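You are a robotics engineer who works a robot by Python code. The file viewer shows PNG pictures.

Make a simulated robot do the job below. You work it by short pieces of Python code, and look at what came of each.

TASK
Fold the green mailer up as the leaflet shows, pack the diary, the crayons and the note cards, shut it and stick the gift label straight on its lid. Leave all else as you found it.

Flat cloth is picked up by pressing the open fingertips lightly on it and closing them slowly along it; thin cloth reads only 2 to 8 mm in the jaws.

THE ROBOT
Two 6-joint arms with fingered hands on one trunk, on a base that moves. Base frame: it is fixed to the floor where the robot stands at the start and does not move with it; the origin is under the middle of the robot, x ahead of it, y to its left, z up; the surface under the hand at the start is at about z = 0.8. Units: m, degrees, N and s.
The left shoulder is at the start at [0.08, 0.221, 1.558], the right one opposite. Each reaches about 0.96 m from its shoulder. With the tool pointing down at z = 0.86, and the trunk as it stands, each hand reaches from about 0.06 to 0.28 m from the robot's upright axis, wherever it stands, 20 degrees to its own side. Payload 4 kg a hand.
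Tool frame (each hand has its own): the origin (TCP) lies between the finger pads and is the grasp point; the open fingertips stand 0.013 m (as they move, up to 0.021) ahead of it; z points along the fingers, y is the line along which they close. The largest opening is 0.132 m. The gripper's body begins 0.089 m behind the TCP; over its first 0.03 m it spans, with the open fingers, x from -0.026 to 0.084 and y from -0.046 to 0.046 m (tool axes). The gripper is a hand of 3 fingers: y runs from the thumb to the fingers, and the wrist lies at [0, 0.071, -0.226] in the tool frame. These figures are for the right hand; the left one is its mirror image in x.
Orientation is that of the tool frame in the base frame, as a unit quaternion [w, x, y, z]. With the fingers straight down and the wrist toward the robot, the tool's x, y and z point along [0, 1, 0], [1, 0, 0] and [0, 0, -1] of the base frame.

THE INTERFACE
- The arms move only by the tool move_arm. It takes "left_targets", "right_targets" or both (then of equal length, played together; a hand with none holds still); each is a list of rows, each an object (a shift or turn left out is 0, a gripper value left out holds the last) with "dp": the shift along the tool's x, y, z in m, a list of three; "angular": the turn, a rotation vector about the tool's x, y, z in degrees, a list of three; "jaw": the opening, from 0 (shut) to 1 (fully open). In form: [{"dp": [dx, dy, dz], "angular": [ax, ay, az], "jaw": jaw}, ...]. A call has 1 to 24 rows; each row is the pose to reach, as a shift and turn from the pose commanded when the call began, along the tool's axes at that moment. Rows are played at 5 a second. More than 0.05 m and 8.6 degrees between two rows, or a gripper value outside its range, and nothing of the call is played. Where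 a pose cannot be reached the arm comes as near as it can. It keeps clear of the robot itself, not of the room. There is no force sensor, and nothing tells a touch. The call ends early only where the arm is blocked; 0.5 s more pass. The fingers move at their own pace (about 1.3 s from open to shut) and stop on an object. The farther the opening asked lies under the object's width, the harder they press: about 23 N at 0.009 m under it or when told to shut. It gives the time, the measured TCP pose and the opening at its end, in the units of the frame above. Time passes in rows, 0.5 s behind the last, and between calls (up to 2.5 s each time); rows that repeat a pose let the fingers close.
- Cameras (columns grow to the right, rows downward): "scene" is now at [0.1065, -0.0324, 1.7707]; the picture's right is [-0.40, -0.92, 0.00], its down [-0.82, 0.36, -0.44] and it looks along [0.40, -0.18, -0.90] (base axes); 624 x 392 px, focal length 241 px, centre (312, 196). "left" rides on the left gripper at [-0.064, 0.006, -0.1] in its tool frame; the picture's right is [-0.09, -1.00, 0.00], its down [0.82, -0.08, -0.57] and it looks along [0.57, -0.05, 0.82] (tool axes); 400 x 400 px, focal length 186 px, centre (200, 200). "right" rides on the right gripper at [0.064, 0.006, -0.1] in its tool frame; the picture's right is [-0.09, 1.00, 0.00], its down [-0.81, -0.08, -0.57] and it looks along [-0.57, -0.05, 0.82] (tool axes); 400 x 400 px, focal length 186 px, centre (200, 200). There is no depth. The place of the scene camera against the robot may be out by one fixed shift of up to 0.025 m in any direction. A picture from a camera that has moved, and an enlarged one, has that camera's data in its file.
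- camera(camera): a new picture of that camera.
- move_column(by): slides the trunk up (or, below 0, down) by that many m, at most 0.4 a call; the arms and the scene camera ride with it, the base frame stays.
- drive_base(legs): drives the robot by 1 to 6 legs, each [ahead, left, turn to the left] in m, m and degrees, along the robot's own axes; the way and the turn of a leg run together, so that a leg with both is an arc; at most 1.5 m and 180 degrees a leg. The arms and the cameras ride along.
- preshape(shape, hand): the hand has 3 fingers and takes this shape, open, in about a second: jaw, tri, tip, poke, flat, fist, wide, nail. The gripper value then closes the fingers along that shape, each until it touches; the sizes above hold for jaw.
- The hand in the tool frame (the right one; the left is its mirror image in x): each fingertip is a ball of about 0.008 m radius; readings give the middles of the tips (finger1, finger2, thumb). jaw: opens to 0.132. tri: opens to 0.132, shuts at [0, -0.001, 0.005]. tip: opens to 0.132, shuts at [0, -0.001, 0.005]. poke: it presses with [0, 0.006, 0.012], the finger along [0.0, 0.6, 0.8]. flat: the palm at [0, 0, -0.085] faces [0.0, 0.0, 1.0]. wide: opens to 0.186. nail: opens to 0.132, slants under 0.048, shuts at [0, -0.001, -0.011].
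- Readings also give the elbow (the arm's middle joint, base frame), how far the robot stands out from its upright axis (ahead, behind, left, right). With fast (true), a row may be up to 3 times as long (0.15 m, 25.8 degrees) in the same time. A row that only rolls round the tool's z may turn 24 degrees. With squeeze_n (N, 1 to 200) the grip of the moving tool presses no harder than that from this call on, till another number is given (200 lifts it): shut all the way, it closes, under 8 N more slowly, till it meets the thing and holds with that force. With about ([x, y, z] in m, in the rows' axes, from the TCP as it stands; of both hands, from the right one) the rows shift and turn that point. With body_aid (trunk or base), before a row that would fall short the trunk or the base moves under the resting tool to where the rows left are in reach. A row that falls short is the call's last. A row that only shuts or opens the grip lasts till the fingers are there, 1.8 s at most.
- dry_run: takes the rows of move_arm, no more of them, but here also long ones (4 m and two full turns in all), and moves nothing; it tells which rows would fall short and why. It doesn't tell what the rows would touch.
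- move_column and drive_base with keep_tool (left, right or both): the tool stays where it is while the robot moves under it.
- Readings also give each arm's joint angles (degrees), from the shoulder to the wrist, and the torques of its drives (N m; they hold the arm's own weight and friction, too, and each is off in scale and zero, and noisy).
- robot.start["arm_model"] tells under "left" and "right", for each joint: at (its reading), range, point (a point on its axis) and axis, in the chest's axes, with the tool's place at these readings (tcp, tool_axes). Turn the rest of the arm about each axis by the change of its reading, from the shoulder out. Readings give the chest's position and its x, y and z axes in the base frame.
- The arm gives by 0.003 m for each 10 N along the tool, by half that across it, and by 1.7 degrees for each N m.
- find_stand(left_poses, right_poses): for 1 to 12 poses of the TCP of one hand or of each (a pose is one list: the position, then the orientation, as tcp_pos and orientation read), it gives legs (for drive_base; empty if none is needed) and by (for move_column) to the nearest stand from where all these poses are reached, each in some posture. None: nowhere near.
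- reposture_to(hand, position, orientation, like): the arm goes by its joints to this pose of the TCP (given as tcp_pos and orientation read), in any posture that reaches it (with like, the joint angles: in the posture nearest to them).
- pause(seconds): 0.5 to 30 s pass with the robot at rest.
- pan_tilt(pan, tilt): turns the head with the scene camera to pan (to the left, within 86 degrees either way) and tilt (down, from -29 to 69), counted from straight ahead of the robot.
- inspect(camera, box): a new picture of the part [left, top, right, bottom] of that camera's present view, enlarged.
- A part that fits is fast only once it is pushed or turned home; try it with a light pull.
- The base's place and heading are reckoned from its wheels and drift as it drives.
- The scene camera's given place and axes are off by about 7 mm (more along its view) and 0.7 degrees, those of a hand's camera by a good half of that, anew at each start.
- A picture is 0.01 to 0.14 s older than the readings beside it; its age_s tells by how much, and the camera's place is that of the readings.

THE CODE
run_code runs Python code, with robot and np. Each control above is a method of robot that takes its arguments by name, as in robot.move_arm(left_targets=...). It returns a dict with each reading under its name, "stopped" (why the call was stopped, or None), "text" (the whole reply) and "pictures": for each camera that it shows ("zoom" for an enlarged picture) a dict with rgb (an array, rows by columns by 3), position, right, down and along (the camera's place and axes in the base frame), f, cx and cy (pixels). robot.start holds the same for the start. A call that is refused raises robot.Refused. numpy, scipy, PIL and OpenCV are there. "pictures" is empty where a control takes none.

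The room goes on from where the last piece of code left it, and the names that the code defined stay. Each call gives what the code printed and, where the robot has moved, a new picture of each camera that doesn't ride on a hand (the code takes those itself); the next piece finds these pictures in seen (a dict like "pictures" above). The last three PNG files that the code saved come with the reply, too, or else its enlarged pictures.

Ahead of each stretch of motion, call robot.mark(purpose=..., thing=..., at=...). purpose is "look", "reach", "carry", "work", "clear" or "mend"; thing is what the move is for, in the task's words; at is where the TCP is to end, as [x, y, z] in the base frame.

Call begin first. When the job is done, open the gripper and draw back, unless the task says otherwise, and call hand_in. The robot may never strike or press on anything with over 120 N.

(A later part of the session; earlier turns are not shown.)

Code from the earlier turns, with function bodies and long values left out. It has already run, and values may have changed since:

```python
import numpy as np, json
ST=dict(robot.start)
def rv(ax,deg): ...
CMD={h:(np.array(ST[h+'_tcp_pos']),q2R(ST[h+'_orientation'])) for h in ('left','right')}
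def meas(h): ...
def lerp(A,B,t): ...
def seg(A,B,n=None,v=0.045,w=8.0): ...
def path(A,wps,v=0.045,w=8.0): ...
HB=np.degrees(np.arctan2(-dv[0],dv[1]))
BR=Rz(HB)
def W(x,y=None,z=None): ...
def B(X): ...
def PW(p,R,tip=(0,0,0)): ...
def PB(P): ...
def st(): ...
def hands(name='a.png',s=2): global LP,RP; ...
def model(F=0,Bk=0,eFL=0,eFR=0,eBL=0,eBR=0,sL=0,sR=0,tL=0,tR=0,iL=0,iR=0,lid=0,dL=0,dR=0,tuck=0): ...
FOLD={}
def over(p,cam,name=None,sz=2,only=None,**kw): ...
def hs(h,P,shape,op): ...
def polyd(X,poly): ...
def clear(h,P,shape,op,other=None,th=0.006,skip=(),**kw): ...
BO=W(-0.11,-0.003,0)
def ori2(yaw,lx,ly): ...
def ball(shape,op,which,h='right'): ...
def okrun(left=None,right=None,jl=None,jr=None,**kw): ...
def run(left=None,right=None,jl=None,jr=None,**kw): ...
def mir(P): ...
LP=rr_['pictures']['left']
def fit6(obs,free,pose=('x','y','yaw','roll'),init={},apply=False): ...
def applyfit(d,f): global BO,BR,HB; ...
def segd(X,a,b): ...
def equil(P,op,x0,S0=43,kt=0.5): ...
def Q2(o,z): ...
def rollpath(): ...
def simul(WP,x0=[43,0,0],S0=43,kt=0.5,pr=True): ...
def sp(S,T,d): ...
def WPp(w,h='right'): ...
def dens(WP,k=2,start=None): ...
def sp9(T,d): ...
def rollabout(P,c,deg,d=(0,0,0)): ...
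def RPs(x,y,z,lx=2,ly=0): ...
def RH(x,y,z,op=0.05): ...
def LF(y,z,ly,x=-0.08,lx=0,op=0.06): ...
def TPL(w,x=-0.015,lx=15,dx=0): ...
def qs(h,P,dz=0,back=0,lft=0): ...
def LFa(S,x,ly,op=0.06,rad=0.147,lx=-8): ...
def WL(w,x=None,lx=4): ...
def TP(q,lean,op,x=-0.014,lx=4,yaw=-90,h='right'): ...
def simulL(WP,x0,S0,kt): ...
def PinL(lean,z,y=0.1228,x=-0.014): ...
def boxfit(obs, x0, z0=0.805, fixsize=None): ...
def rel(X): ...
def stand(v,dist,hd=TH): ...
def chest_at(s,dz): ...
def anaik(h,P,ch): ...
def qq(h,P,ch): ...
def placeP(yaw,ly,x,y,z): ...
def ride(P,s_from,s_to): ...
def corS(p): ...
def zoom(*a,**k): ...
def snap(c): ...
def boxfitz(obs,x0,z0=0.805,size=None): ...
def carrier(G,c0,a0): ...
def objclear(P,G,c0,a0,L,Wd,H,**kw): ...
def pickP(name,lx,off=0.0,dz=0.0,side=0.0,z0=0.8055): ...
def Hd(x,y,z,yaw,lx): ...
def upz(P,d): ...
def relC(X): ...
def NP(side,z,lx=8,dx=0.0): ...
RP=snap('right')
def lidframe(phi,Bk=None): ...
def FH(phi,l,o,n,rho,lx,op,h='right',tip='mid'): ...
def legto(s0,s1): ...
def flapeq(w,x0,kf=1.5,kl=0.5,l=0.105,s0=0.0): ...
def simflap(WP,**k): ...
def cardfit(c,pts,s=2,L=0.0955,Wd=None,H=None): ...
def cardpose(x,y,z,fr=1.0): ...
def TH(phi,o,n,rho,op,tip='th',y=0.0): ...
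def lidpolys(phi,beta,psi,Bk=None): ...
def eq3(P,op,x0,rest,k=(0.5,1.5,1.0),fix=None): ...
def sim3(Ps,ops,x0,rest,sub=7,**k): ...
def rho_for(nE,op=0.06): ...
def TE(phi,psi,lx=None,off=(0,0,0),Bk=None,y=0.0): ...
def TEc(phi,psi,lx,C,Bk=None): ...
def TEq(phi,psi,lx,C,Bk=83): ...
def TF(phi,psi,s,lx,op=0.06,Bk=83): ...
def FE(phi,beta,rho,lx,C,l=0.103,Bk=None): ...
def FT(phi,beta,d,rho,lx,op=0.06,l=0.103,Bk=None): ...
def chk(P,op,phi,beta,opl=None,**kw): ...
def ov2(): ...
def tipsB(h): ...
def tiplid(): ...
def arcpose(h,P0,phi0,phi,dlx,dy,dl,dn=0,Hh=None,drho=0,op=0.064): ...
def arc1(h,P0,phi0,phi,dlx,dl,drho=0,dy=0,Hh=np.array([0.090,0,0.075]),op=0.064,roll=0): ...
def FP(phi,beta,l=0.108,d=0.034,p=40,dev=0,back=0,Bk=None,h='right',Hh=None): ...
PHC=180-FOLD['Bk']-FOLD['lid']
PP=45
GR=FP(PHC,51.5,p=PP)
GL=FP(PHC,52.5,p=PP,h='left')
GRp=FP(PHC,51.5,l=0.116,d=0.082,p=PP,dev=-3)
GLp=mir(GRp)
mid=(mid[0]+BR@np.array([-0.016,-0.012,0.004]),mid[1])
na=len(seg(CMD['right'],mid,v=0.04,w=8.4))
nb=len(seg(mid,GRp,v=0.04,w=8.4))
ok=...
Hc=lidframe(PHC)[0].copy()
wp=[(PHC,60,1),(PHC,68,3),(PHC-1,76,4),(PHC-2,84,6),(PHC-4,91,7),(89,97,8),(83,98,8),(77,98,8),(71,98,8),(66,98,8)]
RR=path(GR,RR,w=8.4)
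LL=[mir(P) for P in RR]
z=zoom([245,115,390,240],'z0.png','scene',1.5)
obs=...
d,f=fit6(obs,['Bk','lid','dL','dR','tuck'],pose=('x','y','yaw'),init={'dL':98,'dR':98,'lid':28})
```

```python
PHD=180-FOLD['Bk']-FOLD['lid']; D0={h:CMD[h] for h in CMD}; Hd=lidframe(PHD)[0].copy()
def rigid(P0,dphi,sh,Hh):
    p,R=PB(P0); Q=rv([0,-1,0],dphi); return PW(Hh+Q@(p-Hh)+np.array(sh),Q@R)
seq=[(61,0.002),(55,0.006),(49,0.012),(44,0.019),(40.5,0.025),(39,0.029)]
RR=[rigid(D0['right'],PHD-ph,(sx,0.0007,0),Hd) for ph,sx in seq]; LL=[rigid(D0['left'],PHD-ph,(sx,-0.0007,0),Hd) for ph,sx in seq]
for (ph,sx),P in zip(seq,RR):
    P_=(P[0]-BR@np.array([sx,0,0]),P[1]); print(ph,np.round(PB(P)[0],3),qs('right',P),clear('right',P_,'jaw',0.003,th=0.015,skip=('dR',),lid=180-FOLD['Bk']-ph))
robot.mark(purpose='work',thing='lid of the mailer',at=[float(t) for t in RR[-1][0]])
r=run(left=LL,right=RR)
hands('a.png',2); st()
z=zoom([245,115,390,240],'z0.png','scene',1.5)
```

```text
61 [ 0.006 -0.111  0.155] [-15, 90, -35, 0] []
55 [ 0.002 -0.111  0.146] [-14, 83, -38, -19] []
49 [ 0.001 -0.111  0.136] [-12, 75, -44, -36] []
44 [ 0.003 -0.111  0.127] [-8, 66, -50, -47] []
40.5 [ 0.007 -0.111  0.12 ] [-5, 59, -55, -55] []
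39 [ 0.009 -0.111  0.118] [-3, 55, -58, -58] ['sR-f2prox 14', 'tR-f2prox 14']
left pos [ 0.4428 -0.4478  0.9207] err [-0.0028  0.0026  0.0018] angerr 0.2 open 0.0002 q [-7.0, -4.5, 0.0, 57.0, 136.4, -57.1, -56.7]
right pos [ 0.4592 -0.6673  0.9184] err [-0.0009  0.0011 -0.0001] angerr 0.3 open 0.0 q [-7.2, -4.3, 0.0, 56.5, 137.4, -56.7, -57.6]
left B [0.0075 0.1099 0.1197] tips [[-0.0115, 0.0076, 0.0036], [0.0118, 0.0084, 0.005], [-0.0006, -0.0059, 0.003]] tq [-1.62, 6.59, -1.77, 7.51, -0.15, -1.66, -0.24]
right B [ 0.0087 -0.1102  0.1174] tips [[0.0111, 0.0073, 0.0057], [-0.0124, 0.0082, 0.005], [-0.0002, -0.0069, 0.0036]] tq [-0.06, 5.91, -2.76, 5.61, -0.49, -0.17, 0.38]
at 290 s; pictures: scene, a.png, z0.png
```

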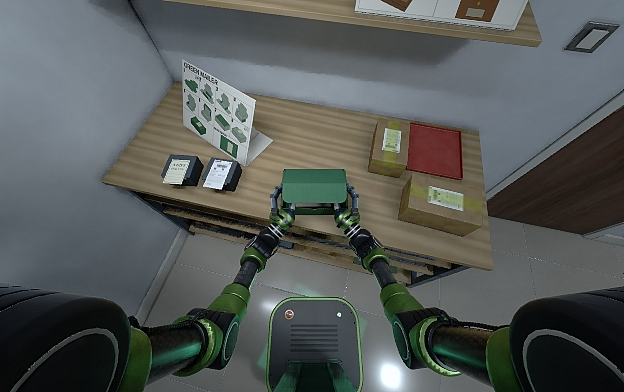

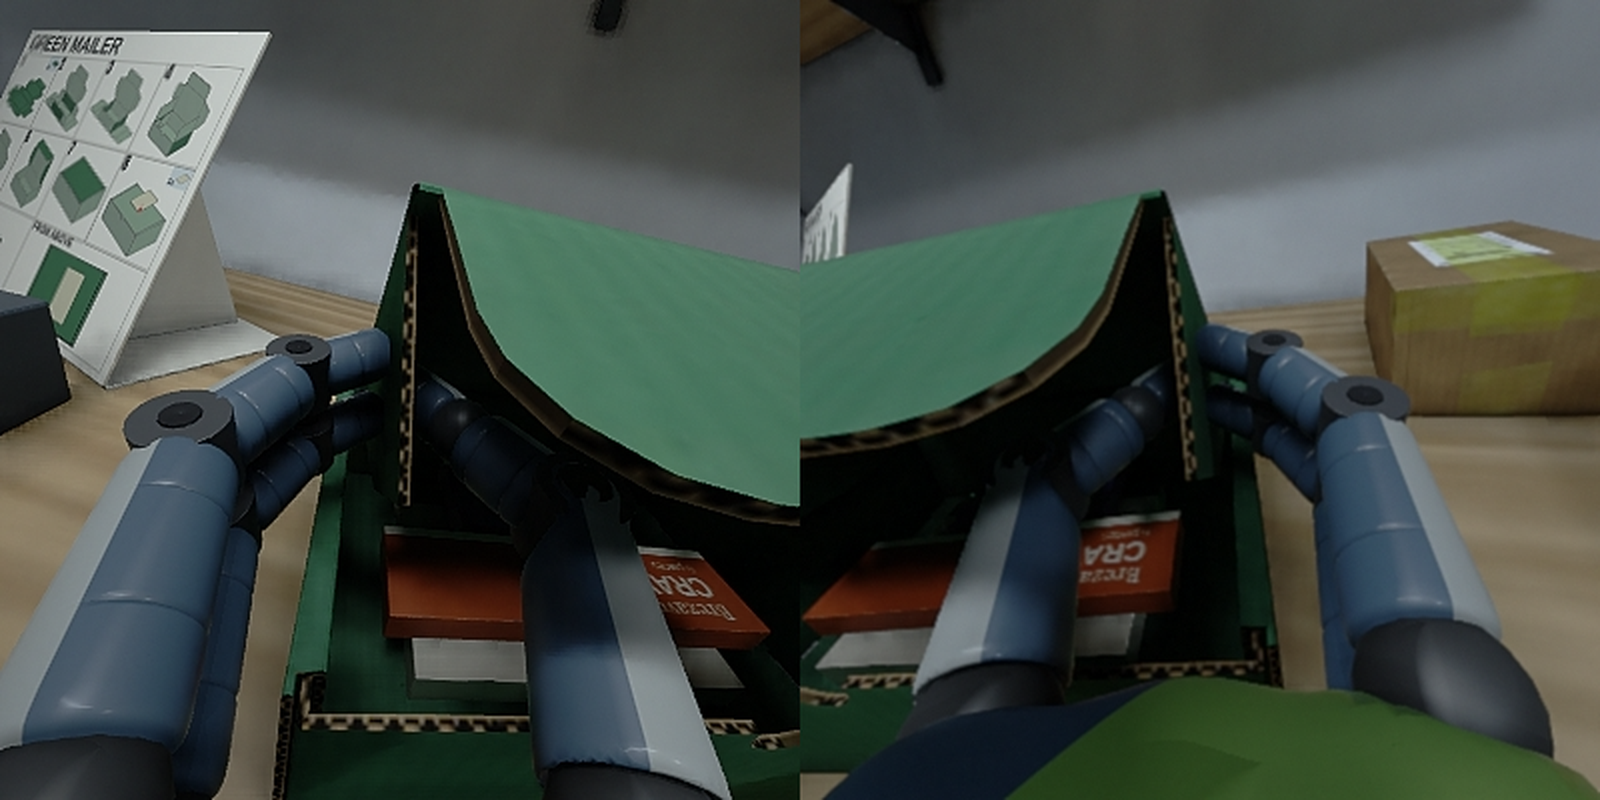

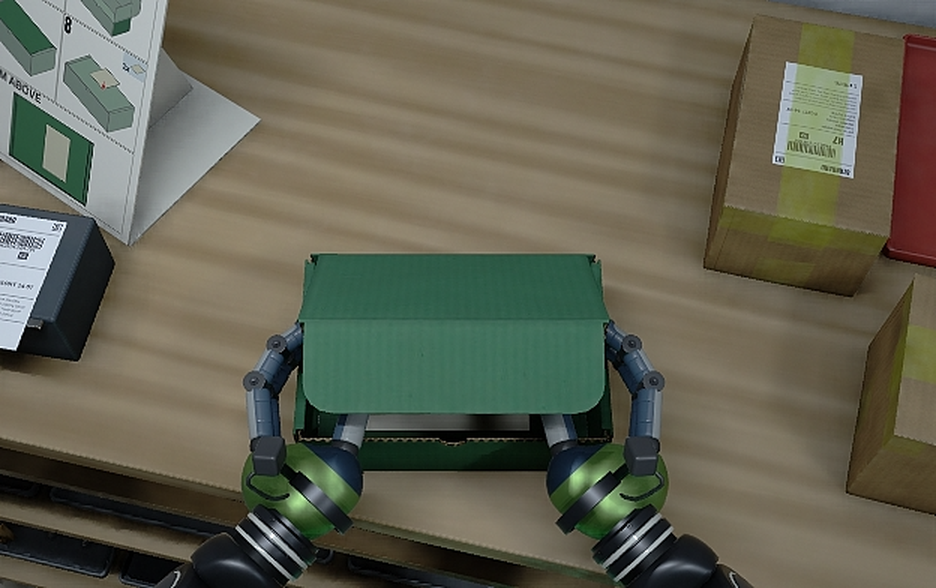

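```python
obs=[(z,'scene',1.5,[('lid',.3167,.1145,298,320),('lid',.3167,-.1145,610,321),('front',-.1567,0.0,453,439),('front',-.1567,-.1233,611,439),('front',-.1567,.1233,295,438),('base',-.0815,0.0,453,470),('tuck',.3865,0,453,413),('back',.1567,.1233,312,255),('back',.1567,-.1233,595,256)]),
 (LP,'left',2,[('dL',.288,.181,403,505),('lid',.3167,.1145,415,186),('front',-.1567,.1233,290,718)]),
 (RP,'right',2,[('dR',.288,-.181,390,480),('lid',.3167,-.1145,363,192),('front',-.1567,-.1233,476,665)])]
d,f=fit6(obs,['Bk','lid','dL','dR','tuck','F'],pose=('x','y','yaw'),init={'dL':95,'dR':95,'lid':56,'x':25})
applyfit(d,f); ov2(); over(z,'scene','b.png',2,only=['lid','tuck','front','back','tL','tR'])
PHE=180-FOLD['Bk']-FOLD['lid']; print(BO,HB,PHE); tiplid()
```

```text
{'x': 32.5, 'y': 1.5, 'yaw': -0.2} {'Bk': 84.1, 'lid': 57.5, 'dL': 96.8, 'dR': 95.0, 'tuck': 52.0, 'F': 84.8}
[0.7, 0.5, -1.5, 0.9, -0.4, 1.1, -3.0, 1.8, 2.3, 1.1, -0.8, 0.0, -0.1, -0.0, -0.4, 0.1, 0.1, 0.4, -0.0, -1.0, 1.5, 0.4, 2.9, -0.7, -0.0, -1.6, 0.8, 0.1, -2.4, -1.8]
[ 0.4753 -0.5543  0.801 ] 3.7394952500018466 38.39741242022782
left [[0.1217, 0.0269, 0.1169], [0.1042, 0.0423, 0.1154], [0.1157, 0.0344, 0.1024]]
right [[0.1169, 0.0262, -0.1198], [0.1008, 0.0433, -0.1185], [0.1118, 0.0351, -0.1047]]
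at 290 s; pictures: o.png, b.png
```

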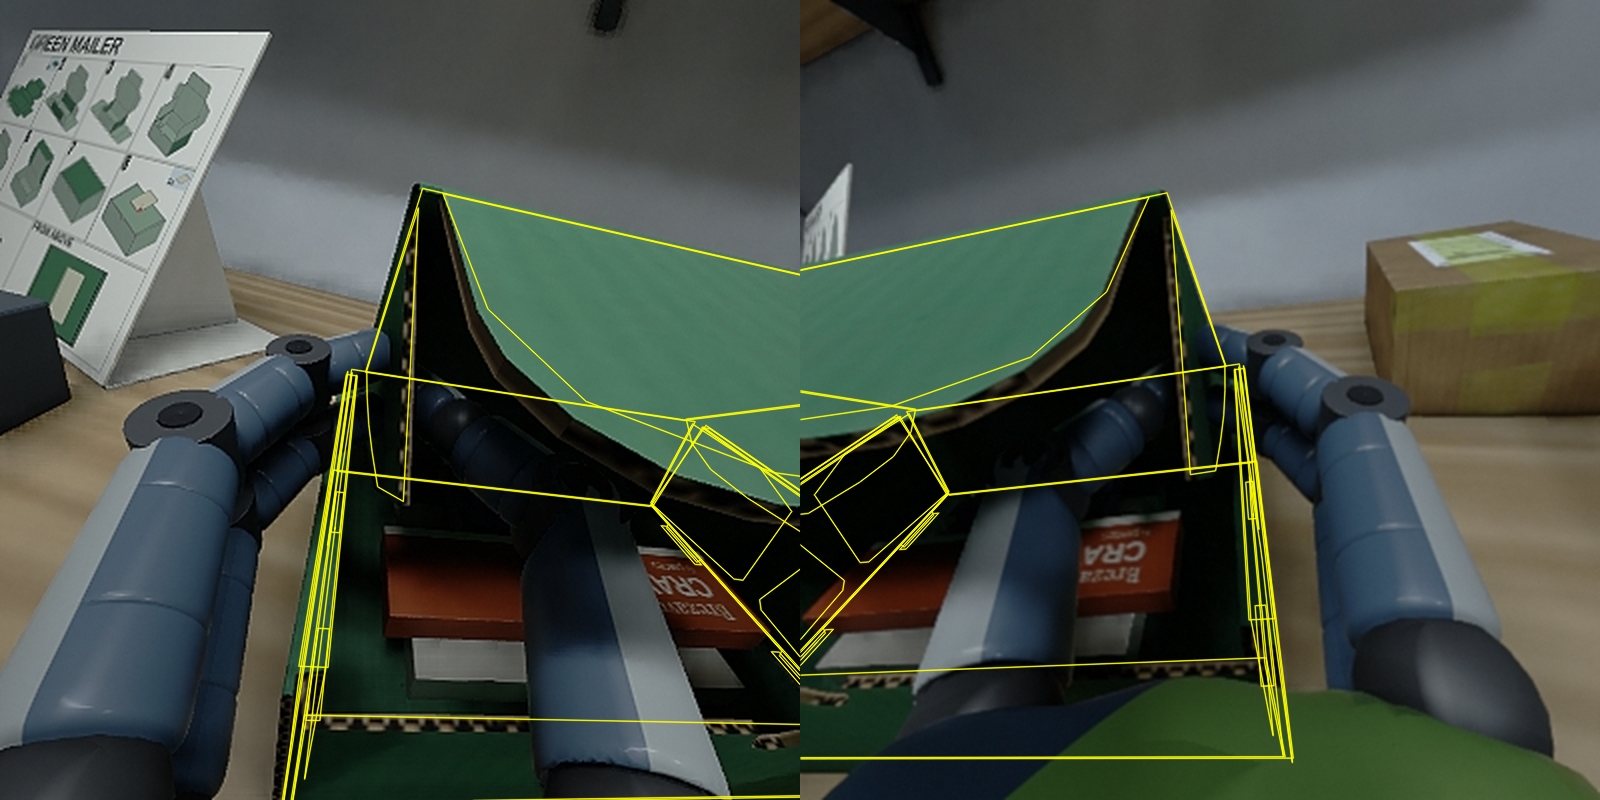

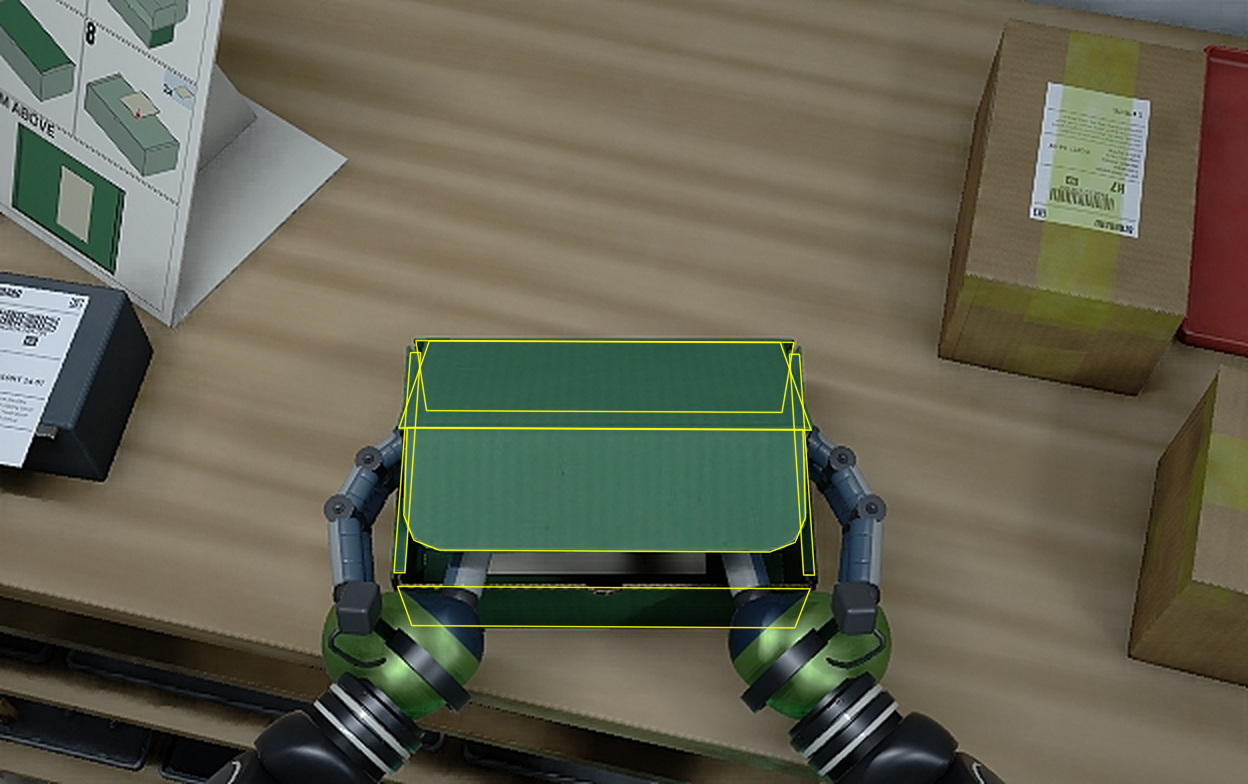

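```python
FOLD.update(tuck=54.0)
def TT(phi,psi,s,lx,op=0.045,y=-0.02,gap=0.0):
    H,u,nn=lidframe(phi); p=np.radians(psi); tv=u*np.cos(p)+nn*np.sin(p); tn=u*np.sin(p)-nn*np.cos(p)
    return PW(H+0.16*u+s*tv+(0.009+gap)*tn+np.array([0,y,0]),ori2(0,lx,0),ball('jaw',op,'th'))
def fgap(P,phi,op):
    H,u,nn=lidframe(phi); X=B(P[0]+P[1]@ball('jaw',op,'ff')); return np.round([(X-H)@u,-(X-H)@nn-0.009],4)
R0=CMD['right']; p0,Rr0=PB(R0)
Wa=PW(p0+[-0.045,0,-0.002],rv([0,1,0],3)@Rr0)
Wb=PW([-0.118,-0.095,0.132],ori2(-72,78,-5))
Wc=PW([-0.125,-0.065,0.19],ori2(-32,56,0))
Tup=TT(PHE,54,0.047,38,gap=0.014,y=-0.025); Ton=TT(PHE,60,0.045,36,y=-0.025)
RR=[R0]+path(R0,[Wa,Wb,Wc,Tup,Ton],v=0.035,w=8.4)
Lh=('left',CMD['left'],'jaw',0.003)
for P in RR: print(np.round(PB(P)[0],3),qs('right',P),clear('right',P,'jaw',0.03,other=Lh,th=0.012,dR=88),clear('right',P,'jaw',0.045,th=0.006,dR=88))
for a in [(PHE,75,0.044,33),(PHE,90,0.043,31),(PHE,102,0.042,30),(30,102,0.042,38),(21,102,0.042,46)]:
    P=TT(*a); print(a,np.round(PB(P)[0],3),qs('right',P),fgap(P,a[0],0.045),clear('right',P,'jaw',0.045,th=0.008,lid=180-FOLD['Bk']-a[0],tuck=a[1],dR=88,dL=88))
for yaw,lx,ly in ((90,15,15),(90,22,15),(90,25,20),(90,28,10)):
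    P=PW([0.112,0.045,0.058],ori2(yaw,lx,ly),ball('jaw',0.02,'f2','left'))
    print(yaw,lx,ly,qs('left',P),clear('left',P,'jaw',0.02,th=0.01,other=('right',TT(PHE,90,0.043,31),'jaw',0.045),dL=88))
```

```text
[-0.023 -0.113  0.118] [-4, 55, -58, -57] ['dR-f2tip 10'] []
[-0.045 -0.113  0.117] [-8, 61, -55, -55] ['dR-f2tip 10'] []
[-0.068 -0.113  0.116] [-12, 65, -53, -54] ['dR-f2tip 11'] []
[-0.08  -0.108  0.12 ] [-16, 75, -46, -47] [] []
[-0.093 -0.104  0.124] [-20, 83, -39, -38] [] []
[-0.105 -0.099  0.128] [-23, 90, -34, -25] ['tuck-f1tip 12'] []
[-0.118 -0.095  0.132] [-26, 97, -30, -10] ['tuck-f1tip 7'] []
[-0.119 -0.09   0.142] [-27, 103, -32, 10] ['tuck-f1tip 1', 'tuck-f1dist 9'] ['tuck-f1tip -1']
[-0.12  -0.085  0.151] [-27, 108, -37, 25] ['tuck-f1tip 6', 'tuck-f2tip 9'] []
[-0.122 -0.08   0.161] [-26, 113, -45, 36] ['tuck-f2tip 7'] []
[-0.123 -0.075  0.171] [-25, 116, -54, 43] [] []
[-0.124 -0.07   0.18 ] [-22, 119, -64, 48] [] []
[-0.125 -0.065  0.19 ] [-19, 121, -74, 50] [] []
[-0.113 -0.057  0.194] [-15, 120, -84, 46] [] []
[-0.102 -0.049  0.197] [-10, 118, -93, 42] [] []
[-0.09  -0.041  0.201] [-5, 115, -101, 39] [] []
[-0.078 -0.033  0.204] [0, 111, -108, 34] [] []
[-0.067 -0.025  0.208] [6, 107, -114, 30] [] []
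[-0.06  -0.025  0.189] [7, 103, -113, 29] ['tuck-thtip -1', 'tuck-thdist 4', 'tuck-thmid 12'] ['tuck-thtip -3', 'tuck-thdist 2']
(np.float64(38.39741242022782), 75, 0.044, 33) [-0.054 -0.02   0.177] [9, 98, -114, 29] [0.1606 0.0086] ['tuck-thtip 1']
(np.float64(38.39741242022782), 90, 0.043, 31) [-0.046 -0.02   0.168] [11, 95, -114, 29] [0.1475 0.0051] ['lid-f1tip 6', 'lid-f2tip 6', 'tuck-thtip 1']
(np.float64(38.39741242022782), 102, 0.042, 30) [-0.039 -0.02   0.162] [12, 92, -113, 28] [0.1376 0.0048] ['lid-f1tip 6', 'lid-f2tip 6', 'tuck-thtip 1']
(30, 102, 0.042, 38) [-0.05  -0.02   0.142] [6, 95, -103, 29] [0.1372 0.0046] ['lid-f1tip 6', 'lid-f2tip 6', 'tuck-thtip 1']
(21, 102, 0.042, 46) [-0.058 -0.02   0.119] [1, 95, -91, 32] [0.1362 0.0042] ['lid-f1tip 6', 'lid-f2tip 6', 'tuck-thtip 1']
90 15 15 None ['back-f2mid 7', 'back-f2dist 9', 'lid-f2mid 7', 'lid-f2dist 9']
90 22 15 [36, 32, -61, 55] ['back-f2mid 4', 'back-f2dist 7', 'back-f2prox 8', 'lid-f2mid 4', 'lid-f2prox 7', 'lid-f2dist 7']
90 25 20 [36, 30, -64, 46] ['back-f2mid 3', 'back-f2prox 4', 'back-f2dist 8', 'lid-f2mid 3', 'lid-f2prox 3', 'lid-f2dist 8']
90 28 10 [29, 44, -56, 58] ['back-f2mid 1', 'back-f2dist 5', 'back-f2prox 8', 'lid-f2mid 1', 'lid-f2prox 4', 'lid-f2dist 5']
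at 290 s; pictures: none, as the robot has not moved
```

```python
OPT=0.04
Wa=PW(p0+[-0.046,-0.004,0.0],rv([0,1,0],4)@Rr0)
Wb=PW([-0.076,-0.158,0.14],ori2(-82,76,-8))
Wc=PW([-0.07,-0.16,0.20],ori2(-55,58,-5))
Wd=PW([-0.068,-0.095,0.222],ori2(-24,47,0))
Tup=TT(PHE,54,0.047,40,op=OPT,gap=0.014,y=-0.028); Ton=TT(PHE,59,0.045,38,op=OPT,y=-0.025)
RR=[R0]+path(R0,[Wa,Wb,Wc,Wd,Tup,Ton],v=0.04,w=8.4)
jr=[0.03]*(len(RR)-5)+[OPT]*5
for P,o in zip(RR,jr): print(np.round(PB(P)[0],3),qs('right',P),clear('right',P,'jaw',o,other=Lh,th=0.012,dR=88))
print(okrun(right=RR))
```

```text
[-0.023 -0.113  0.118] [-4, 55, -58, -57] ['dR-f2tip 10']
[-0.046 -0.115  0.118] [-8, 62, -55, -54] ['dR-f2tip 12']
[-0.069 -0.117  0.118] [-13, 67, -53, -51] []
[-0.071 -0.131  0.125] [-17, 78, -50, -35] []
[-0.074 -0.144  0.133] [-19, 86, -52, -19] []
[-0.076 -0.158  0.14 ] [-20, 93, -56, -6] []
[-0.075 -0.159  0.155] [-21, 101, -58, 5] ['tuck-thmid 9', 'tuck-thdist 10']
[-0.073 -0.159  0.17 ] [-21, 107, -62, 15] ['tuck-thmid 10', 'tuck-thdist 11']
[-0.072 -0.16   0.185] [-19, 112, -68, 23] []
[-0.07 -0.16  0.2 ] [-18, 117, -75, 30] []
[-0.069 -0.144  0.206] [-15, 119, -80, 33] []
[-0.069 -0.128  0.211] [-13, 120, -86, 36] []
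[-0.069 -0.111  0.217] [-10, 120, -92, 38] []
[-0.068 -0.095  0.222] [-6, 119, -99, 39] []
[-0.068 -0.073  0.217] [-3, 116, -104, 36] []
[-0.069 -0.05   0.212] [0, 113, -108, 33] []
[-0.069 -0.028  0.207] [4, 109, -112, 30] []
[-0.062 -0.025  0.189] [5, 104, -111, 30] ['tuck-thtip -2', 'tuck-thdist 2', 'tuck-thmid 10']
True
at 290 s; pictures: scene
```

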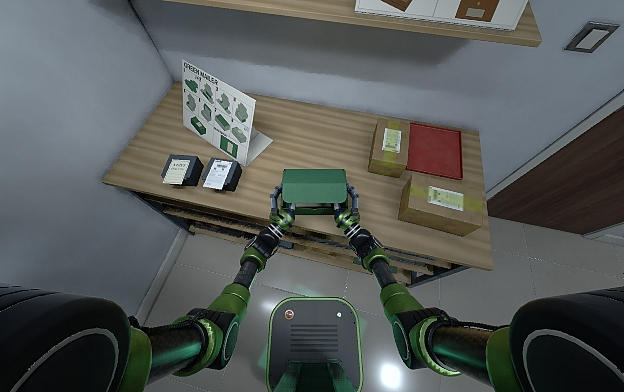

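```python
Wb=PW([-0.073,-0.163,0.138],ori2(-82,75,-8)); Wc=PW([-0.064,-0.166,0.20],ori2(-55,57,-5))
RR=[R0]+path(R0,[Wa,Wb,Wc,Wd,Tup,Ton],v=0.04,w=8.4)
jr=[0.03]*(len(RR)-5)+[OPT]*5
bad=[(i,c) for i,(P,o) in enumerate(zip(RR[:-1],jr)) for c in [clear('right',P,'jaw',o,other=Lh,th=0.007,dR=88)] if c]
print(bad,min(qs('right',P)[0] for P in RR))
if not bad:
    robot.mark(purpose='reach',thing='tuck flap of the mailer lid',at=[float(t) for t in Ton[0]])
    r=run(right=RR,jr=[j/0.132 for j in jr])
    hands('a.png',2); st()
    z=zoom([245,115,390,240],'z0.png','scene',1.5)
```

```text
[] -20
right pos [ 0.4143 -0.5811  0.9911] err [-0.0003  0.0022  0.0007] angerr 0.1 open 0.039 q [-29.6, 5.1, 0.0, 104.8, 1.2, -111.6, 30.4]
left B [-0.0252  0.1082  0.1199] tips [[-0.0123, 0.0069, 0.0032], [0.0118, 0.0084, 0.005], [-0.0006, -0.0072, 0.0029]] tq [-0.79, 6.6, -1.39, 7.35, 0.09, -1.15, -0.01]
right B [-0.0626 -0.0228  0.1901] tips [[0.012, 0.028, 0.0043], [-0.0121, 0.0279, 0.0057], [-0.0006, -0.0287, 0.0045]] tq [1.43, 12.19, -2.61, 8.21, -0.39, 0.1, -0.02]
at 296 s; pictures: scene, a.png, z0.png
```

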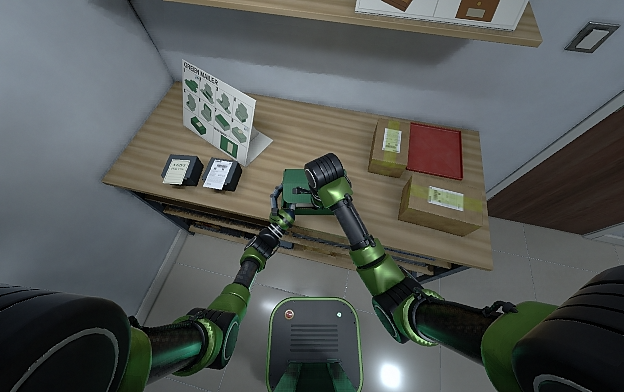

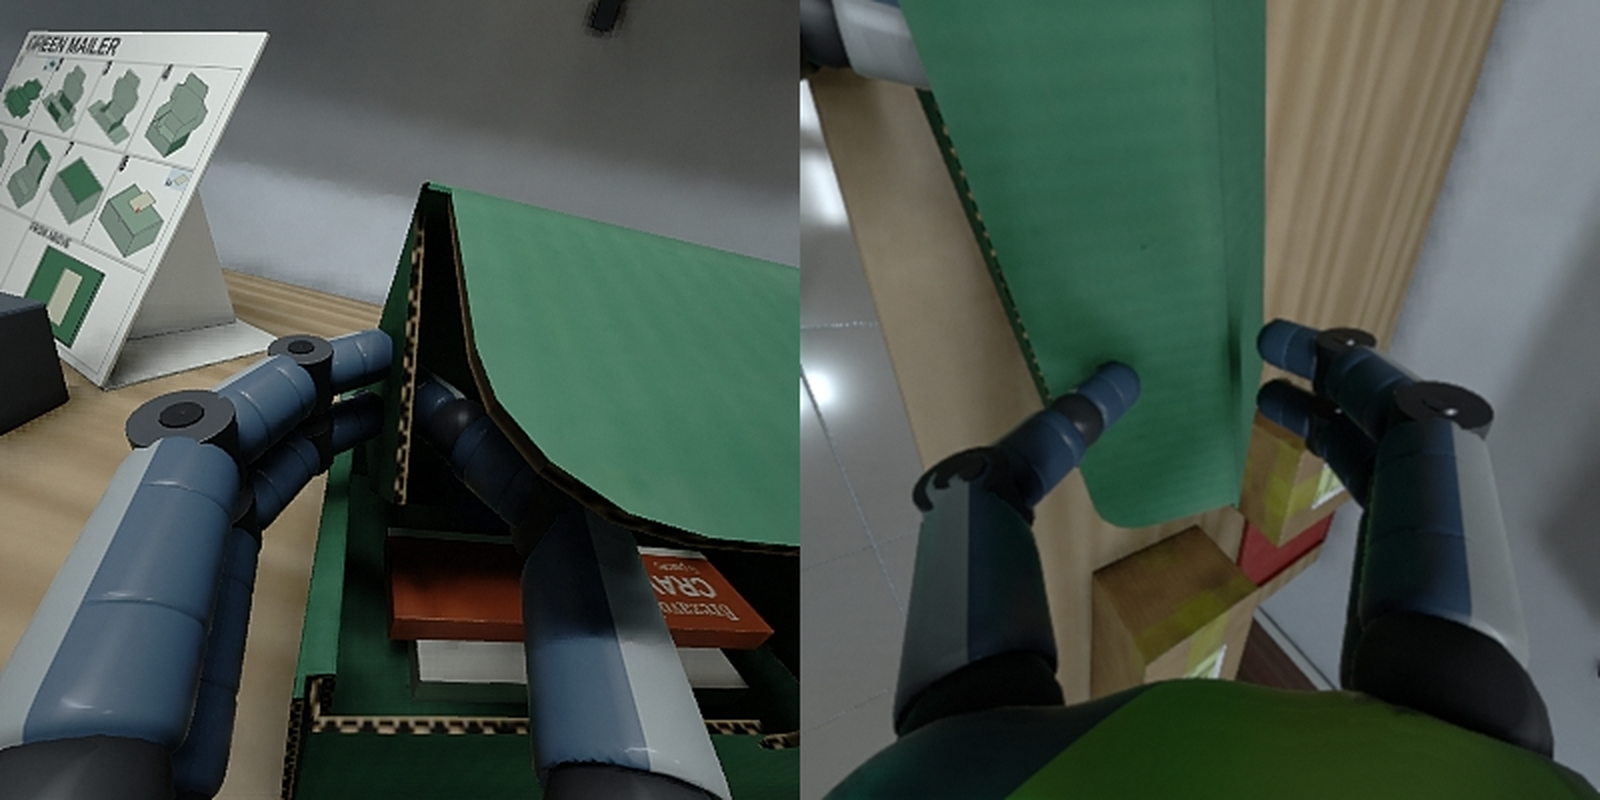

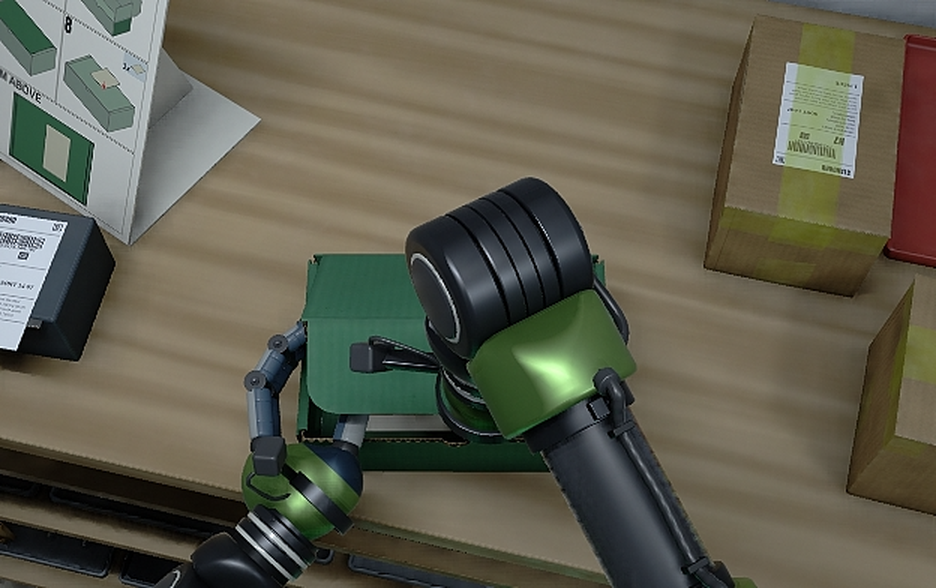

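```python
BO=W([0,-0.003,0])
Rh=('right',CMD['right'],'jaw',OPT)
def gaps(h,P,op,panels=('back','lid'),**kw):
    X,r,N=hs(h,P,'jaw',op); N=np.array(N); m=model(**{**FOLD,**kw}); d=np.min([polyd(X,m[k]) for k in panels],0)-r
    return {pre:round(float(d[np.array([q.startswith(pre) for q in N])].min())*1000,1) for pre in ('th','f1','f2','bl','pa')}
for yaw,lx,ly,y in ((90,24,8,0.0),(96,24,8,0.0),(100,26,5,0.0),(98,28,5,-0.005),(102,28,8,0.0)):
    P=PW([0.106,y,0.066],ori2(yaw,lx,ly))
    print(yaw,lx,ly,qs('left',P),gaps('left',P,0.05),clear('left',P,'jaw',0.05,th=-1,other=Rh))
```

```text
90 24 8 [30, 43, -54, 66] {'th': 2.5, 'f1': 12.9, 'f2': -9.0, 'bl': 6.7, 'pa': 22.9} []
96 24 8 [29, 45, -50, 70] {'th': 6.8, 'f1': 8.0, 'f2': -9.4, 'bl': 8.7, 'pa': 21.3} []
100 26 5 [26, 49, -45, 75] {'th': 8.6, 'f1': 4.4, 'f2': -11.4, 'bl': 6.2, 'pa': 17.4} ['HAND wrist-f1prox 35']
98 28 5 [26, 49, -44, 72] {'th': 6.4, 'f1': 5.6, 'f2': -11.5, 'bl': 1.5, 'pa': 14.4} ['HAND wrist-f1prox 29']
102 28 8 [25, 49, -44, 70] {'th': 10.0, 'f1': 1.7, 'f2': -14.2, 'bl': 3.4, 'pa': 12.6} ['HAND neck-f1tip 36']
at 296 s; pictures: none, as the robot has not moved
```

```python
for yaw,lx,ly,x,y in ((82,24,10,0.113,0.005),(80,24,10,0.114,0.005),(78,24,10,0.114,0.005),(80,22,12,0.113,0.01)):
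    P=PW([x,y,0.066],ori2(yaw,lx,ly))
    print(yaw,lx,ly,qs('left',P),gaps('left',P,0.05),clear('left',P,'jaw',0.05,th=-1,other=Rh))
```

```text
82 24 10 [34, 36, -59, 56] {'th': 2.3, 'f1': 25.3, 'f2': 1.6, 'bl': 8.7, 'pa': 27.4} []
80 24 10 [35, 35, -60, 54] {'th': 1.5, 'f1': 27.8, 'f2': 4.2, 'bl': 8.8, 'pa': 27.4} []
78 24 10 [36, 34, -60, 53] {'th': 0.1, 'f1': 29.4, 'f2': 5.9, 'bl': 8.4, 'pa': 26.9} []
80 22 12 [37, 30, -62, 52] {'th': 2.4, 'f1': 27.6, 'f2': 3.9, 'bl': 11.9, 'pa': 30.3} []
at 296 s; pictures: none, as the robot has not moved
```

```python
BS=PW([0.1135,0.005,0.066],ori2(82,24,10))
L0=CMD['left']; pl,Rl=PB(L0)
La=PW(pl+[-0.048,0.006,-0.002],rv([0,1,0],3)@Rl)
Lb=PW([-0.068,0.168,0.122],ori2(90,80,8))
Lc=PW([0.02,0.185,0.125],ori2(88,55,10))
Ld=PW([0.125,0.14,0.115],ori2(84,32,12))
Le=PW([0.130,0.03,0.080],ori2(82,25,10))
LL=[L0]+path(L0,[La,Lb,Lc,Ld,Le,BS],v=0.042,w=8.4)
Ton2=TT(PHE,66,0.045,37,op=OPT,y=-0.022); Rh=('right',Ton2,'jaw',OPT)
jl=[0.03]*(len(LL)-6)+[0.05]*6
for P,o in zip(LL,jl): print(np.round(PB(P)[0],3),qs('left',P),clear('left',P,'jaw',o,other=Rh,th=0.012,dL=88,tuck=66,lid=FOLD['lid']-1))
print(okrun(left=LL,right=[Ton2]))
```

```text
[-0.023  0.109  0.118] [-3, 55, -57, -58] ['dL-f2tip 6', 'dL-f1tip 9', 'dL-f2dist 11']
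[-0.047  0.112  0.117] [-8, 61, -55, -55] ['dL-f2tip 8', 'dL-f1tip 11']
[-0.071  0.115  0.116] [-12, 66, -54, -53] []
[-0.069  0.141  0.119] [-15, 75, -54, -33] ['dL-thtip 7']
[-0.068  0.168  0.122] [-16, 83, -60, -16] []
[-0.039  0.174  0.123] [-13, 86, -60, 1] []
[-0.009  0.179  0.124] [-8, 87, -63, 16] []
[0.02  0.185 0.125] [-2, 85, -67, 29] []
[0.055 0.17  0.122] [6, 79, -69, 39] ['lid-thprox 8', 'lid-thmid 11', 'dL-thprox 8', 'dL-thmid 11']
[0.09  0.155 0.118] [15, 71, -71, 47] []
[0.125 0.14  0.115] [25, 57, -73, 51] []
[0.127 0.103 0.103] [27, 53, -69, 53] []
[0.128 0.067 0.092] [30, 46, -66, 55] []
[0.13 0.03 0.08] [35, 37, -61, 55] []
[0.113 0.005 0.066] [34, 36, -59, 56] ['back-f2mid 2', 'back-thmid 3', 'back-thdist 4', 'lid-f2mid 2', 'lid-thmid 3', 'lid-thdist 4']
True
at 296 s; pictures: scene
```

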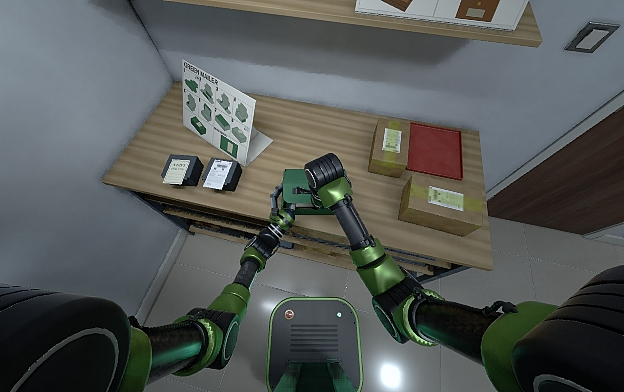

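```python
La=PW(pl+[-0.052,0.006,-0.002],rv([0,1,0],3)@Rl); Lb=PW([-0.072,0.172,0.122],ori2(90,80,8))
LL=[L0,L0]+path(L0,[La,Lb],v=0.042,w=8.4)
robot.mark(purpose='reach',thing='back wall of the mailer',at=[float(t) for t in BS[0]])
r=run(left=LL,right=[Ton2],jl=[0.0]+[0.03/0.132]*(len(LL)-1))
hands('a.png',2); st()
z=zoom([245,115,390,240],'z0.png','scene',1.5)
FOLD.update(dL=89,dR=89,tuck=66); ov2()
```

```text
left pos [ 0.3917 -0.3887  0.9235] err [-0.0007  0.0016  0.0005] angerr 0.3 open 0.03 q [13.8, -17.2, 0.0, 83.7, 95.2, -62.2, -15.7]
right pos [ 0.4162 -0.5812  0.9861] err [0.     0.002  0.0015] angerr 0.3 open 0.0399 q [-29.0, 5.7, 0.0, 103.4, 1.7, -111.7, 30.1]
left B [-0.0726  0.1737  0.1225] tips [[-0.0124, 0.023, 0.0068], [0.0122, 0.0227, 0.0046], [0.0006, -0.0237, 0.0037]] tq [-0.51, 2.15, -1.81, 7.13, 0.9, -0.38, -0.04]
right B [-0.0607 -0.02    0.1851] tips [[0.012, 0.028, 0.0043], [-0.0121, 0.0279, 0.0057], [-0.0006, -0.0287, 0.0045]] tq [1.38, 12.36, -2.52, 8.7, -0.32, 0.25, 0.0]
at 299 s; pictures: scene, a.png, z0.png, o.png
```

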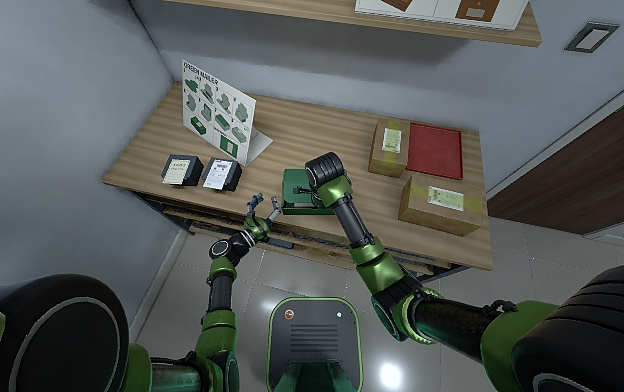

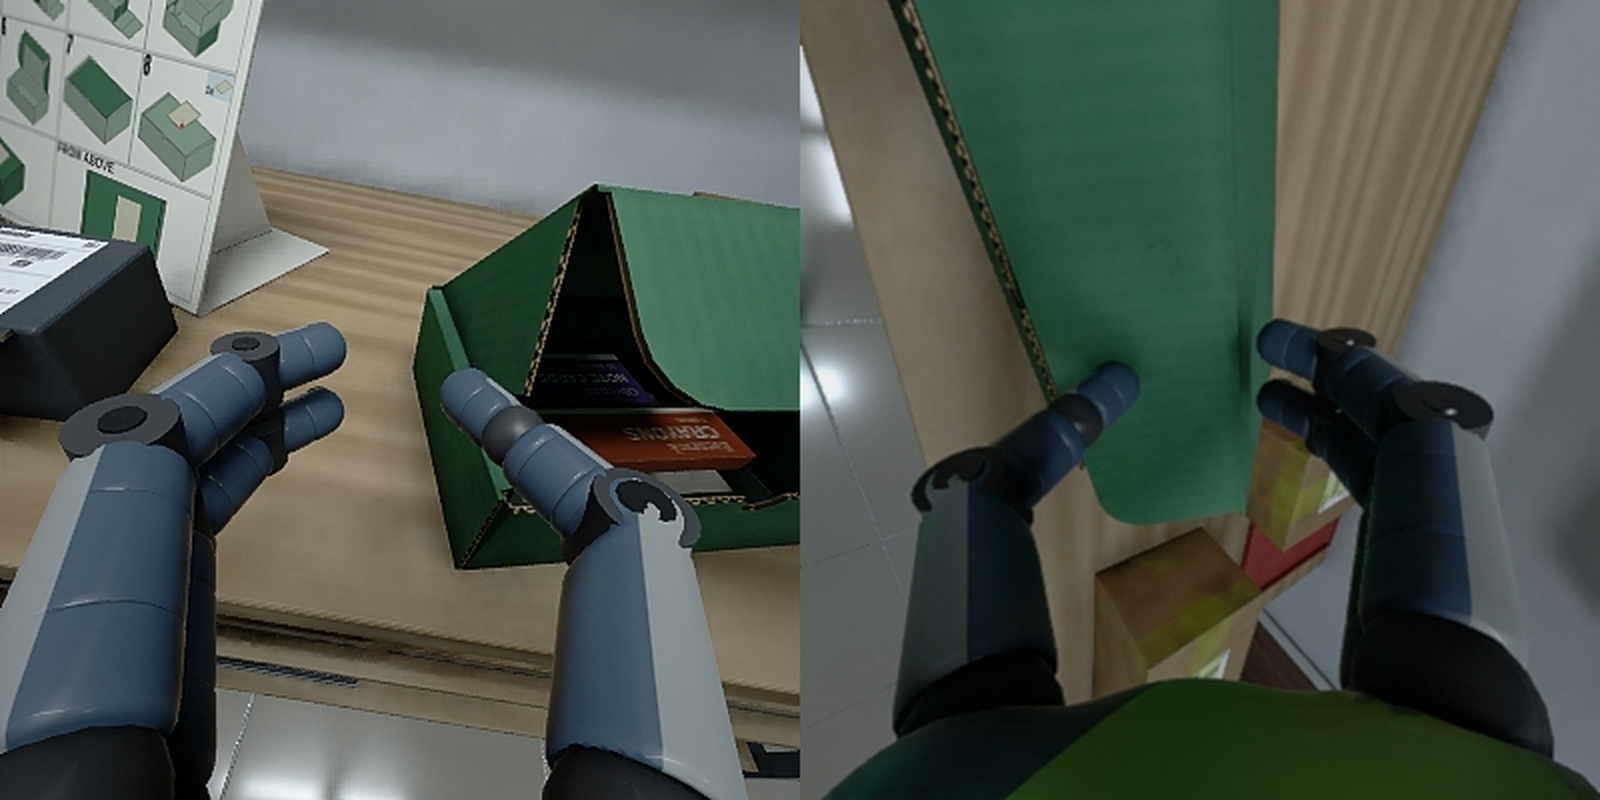

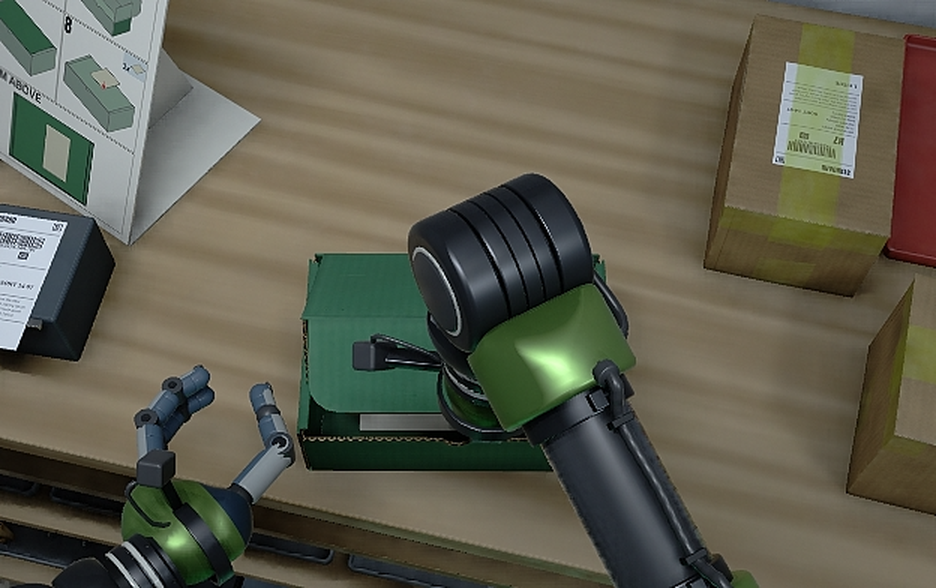

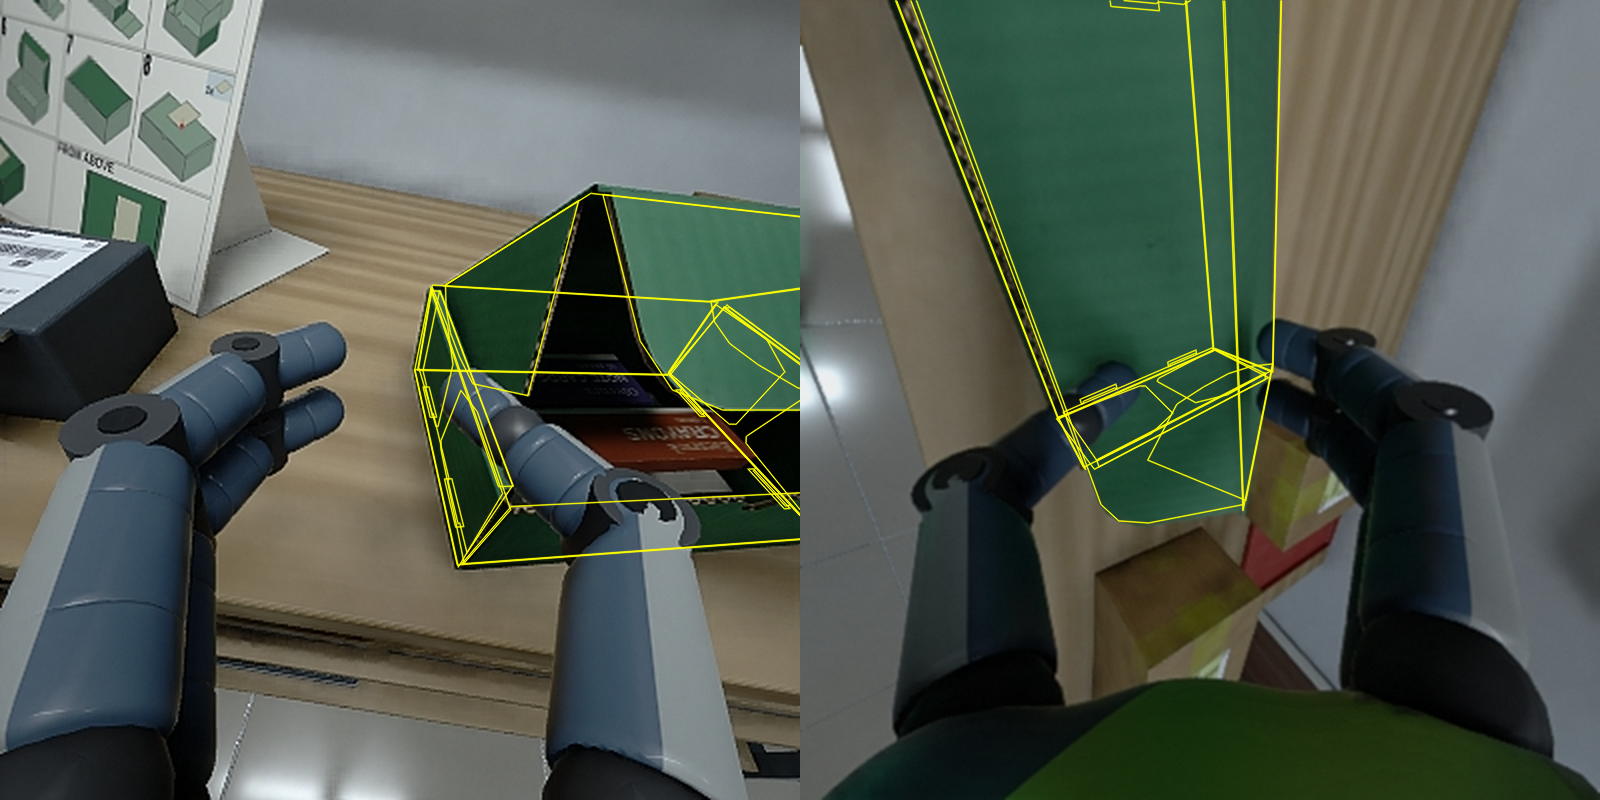

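```python
FOLD.update(lid=180-FOLD['Bk']-39.3,tuck=67)
Lc=PW([0.02,0.195,0.125],ori2(88,55,10)); Ld=PW([0.125,0.15,0.113],ori2(84,32,12))
LL=path(CMD['left'],[Lc,Ld,Le,BS],v=0.042,w=8.4); jl=[0.03]*(len(LL)-5)+[0.05]*5
Rh=('right',CMD['right'],'jaw',OPT)
bad=[(i,c) for i,(P,o) in enumerate(zip(LL[:-1],jl)) for c in [clear('left',P,'jaw',o,other=Rh,th=0.009)] if c]; print(bad)
if not bad:
    r=run(left=LL,jl=[j/0.132 for j in jl])
    hands('a.png',2); st()
    z=zoom([245,115,390,240],'z0.png','scene',1.5); ov2()
    print(gaps('left',meas('left'),0.05))
```

```text
[]
left pos [ 0.591  -0.5497  0.868 ] err [ 0.0026 -0.0048  0.001 ] angerr 0.4 open 0.0494 q [-12.0, 32.6, 0.0, 39.4, 55.1, -59.4, 57.6]
left B [0.1158 0.     0.067 ] tips [[-0.0124, 0.0325, 0.0057], [0.0125, 0.0325, 0.0051], [-0.0008, -0.0339, 0.0034]] tq [-0.25, 19.67, -2.17, 8.67, 0.6, 0.08, 0.07]
right B [-0.0607 -0.0205  0.1853] tips [[0.012, 0.028, 0.0043], [-0.0121, 0.0279, 0.0057], [-0.0006, -0.0287, 0.0045]] tq [1.4, 11.53, -2.84, 8.03, -0.31, 0.2, -0.06]
{'th': 4.8, 'f1': 28.1, 'f2': 4.4, 'bl': 9.6, 'pa': 28.4}
at 301 s; pictures: scene, a.png, z0.png, o.png
```

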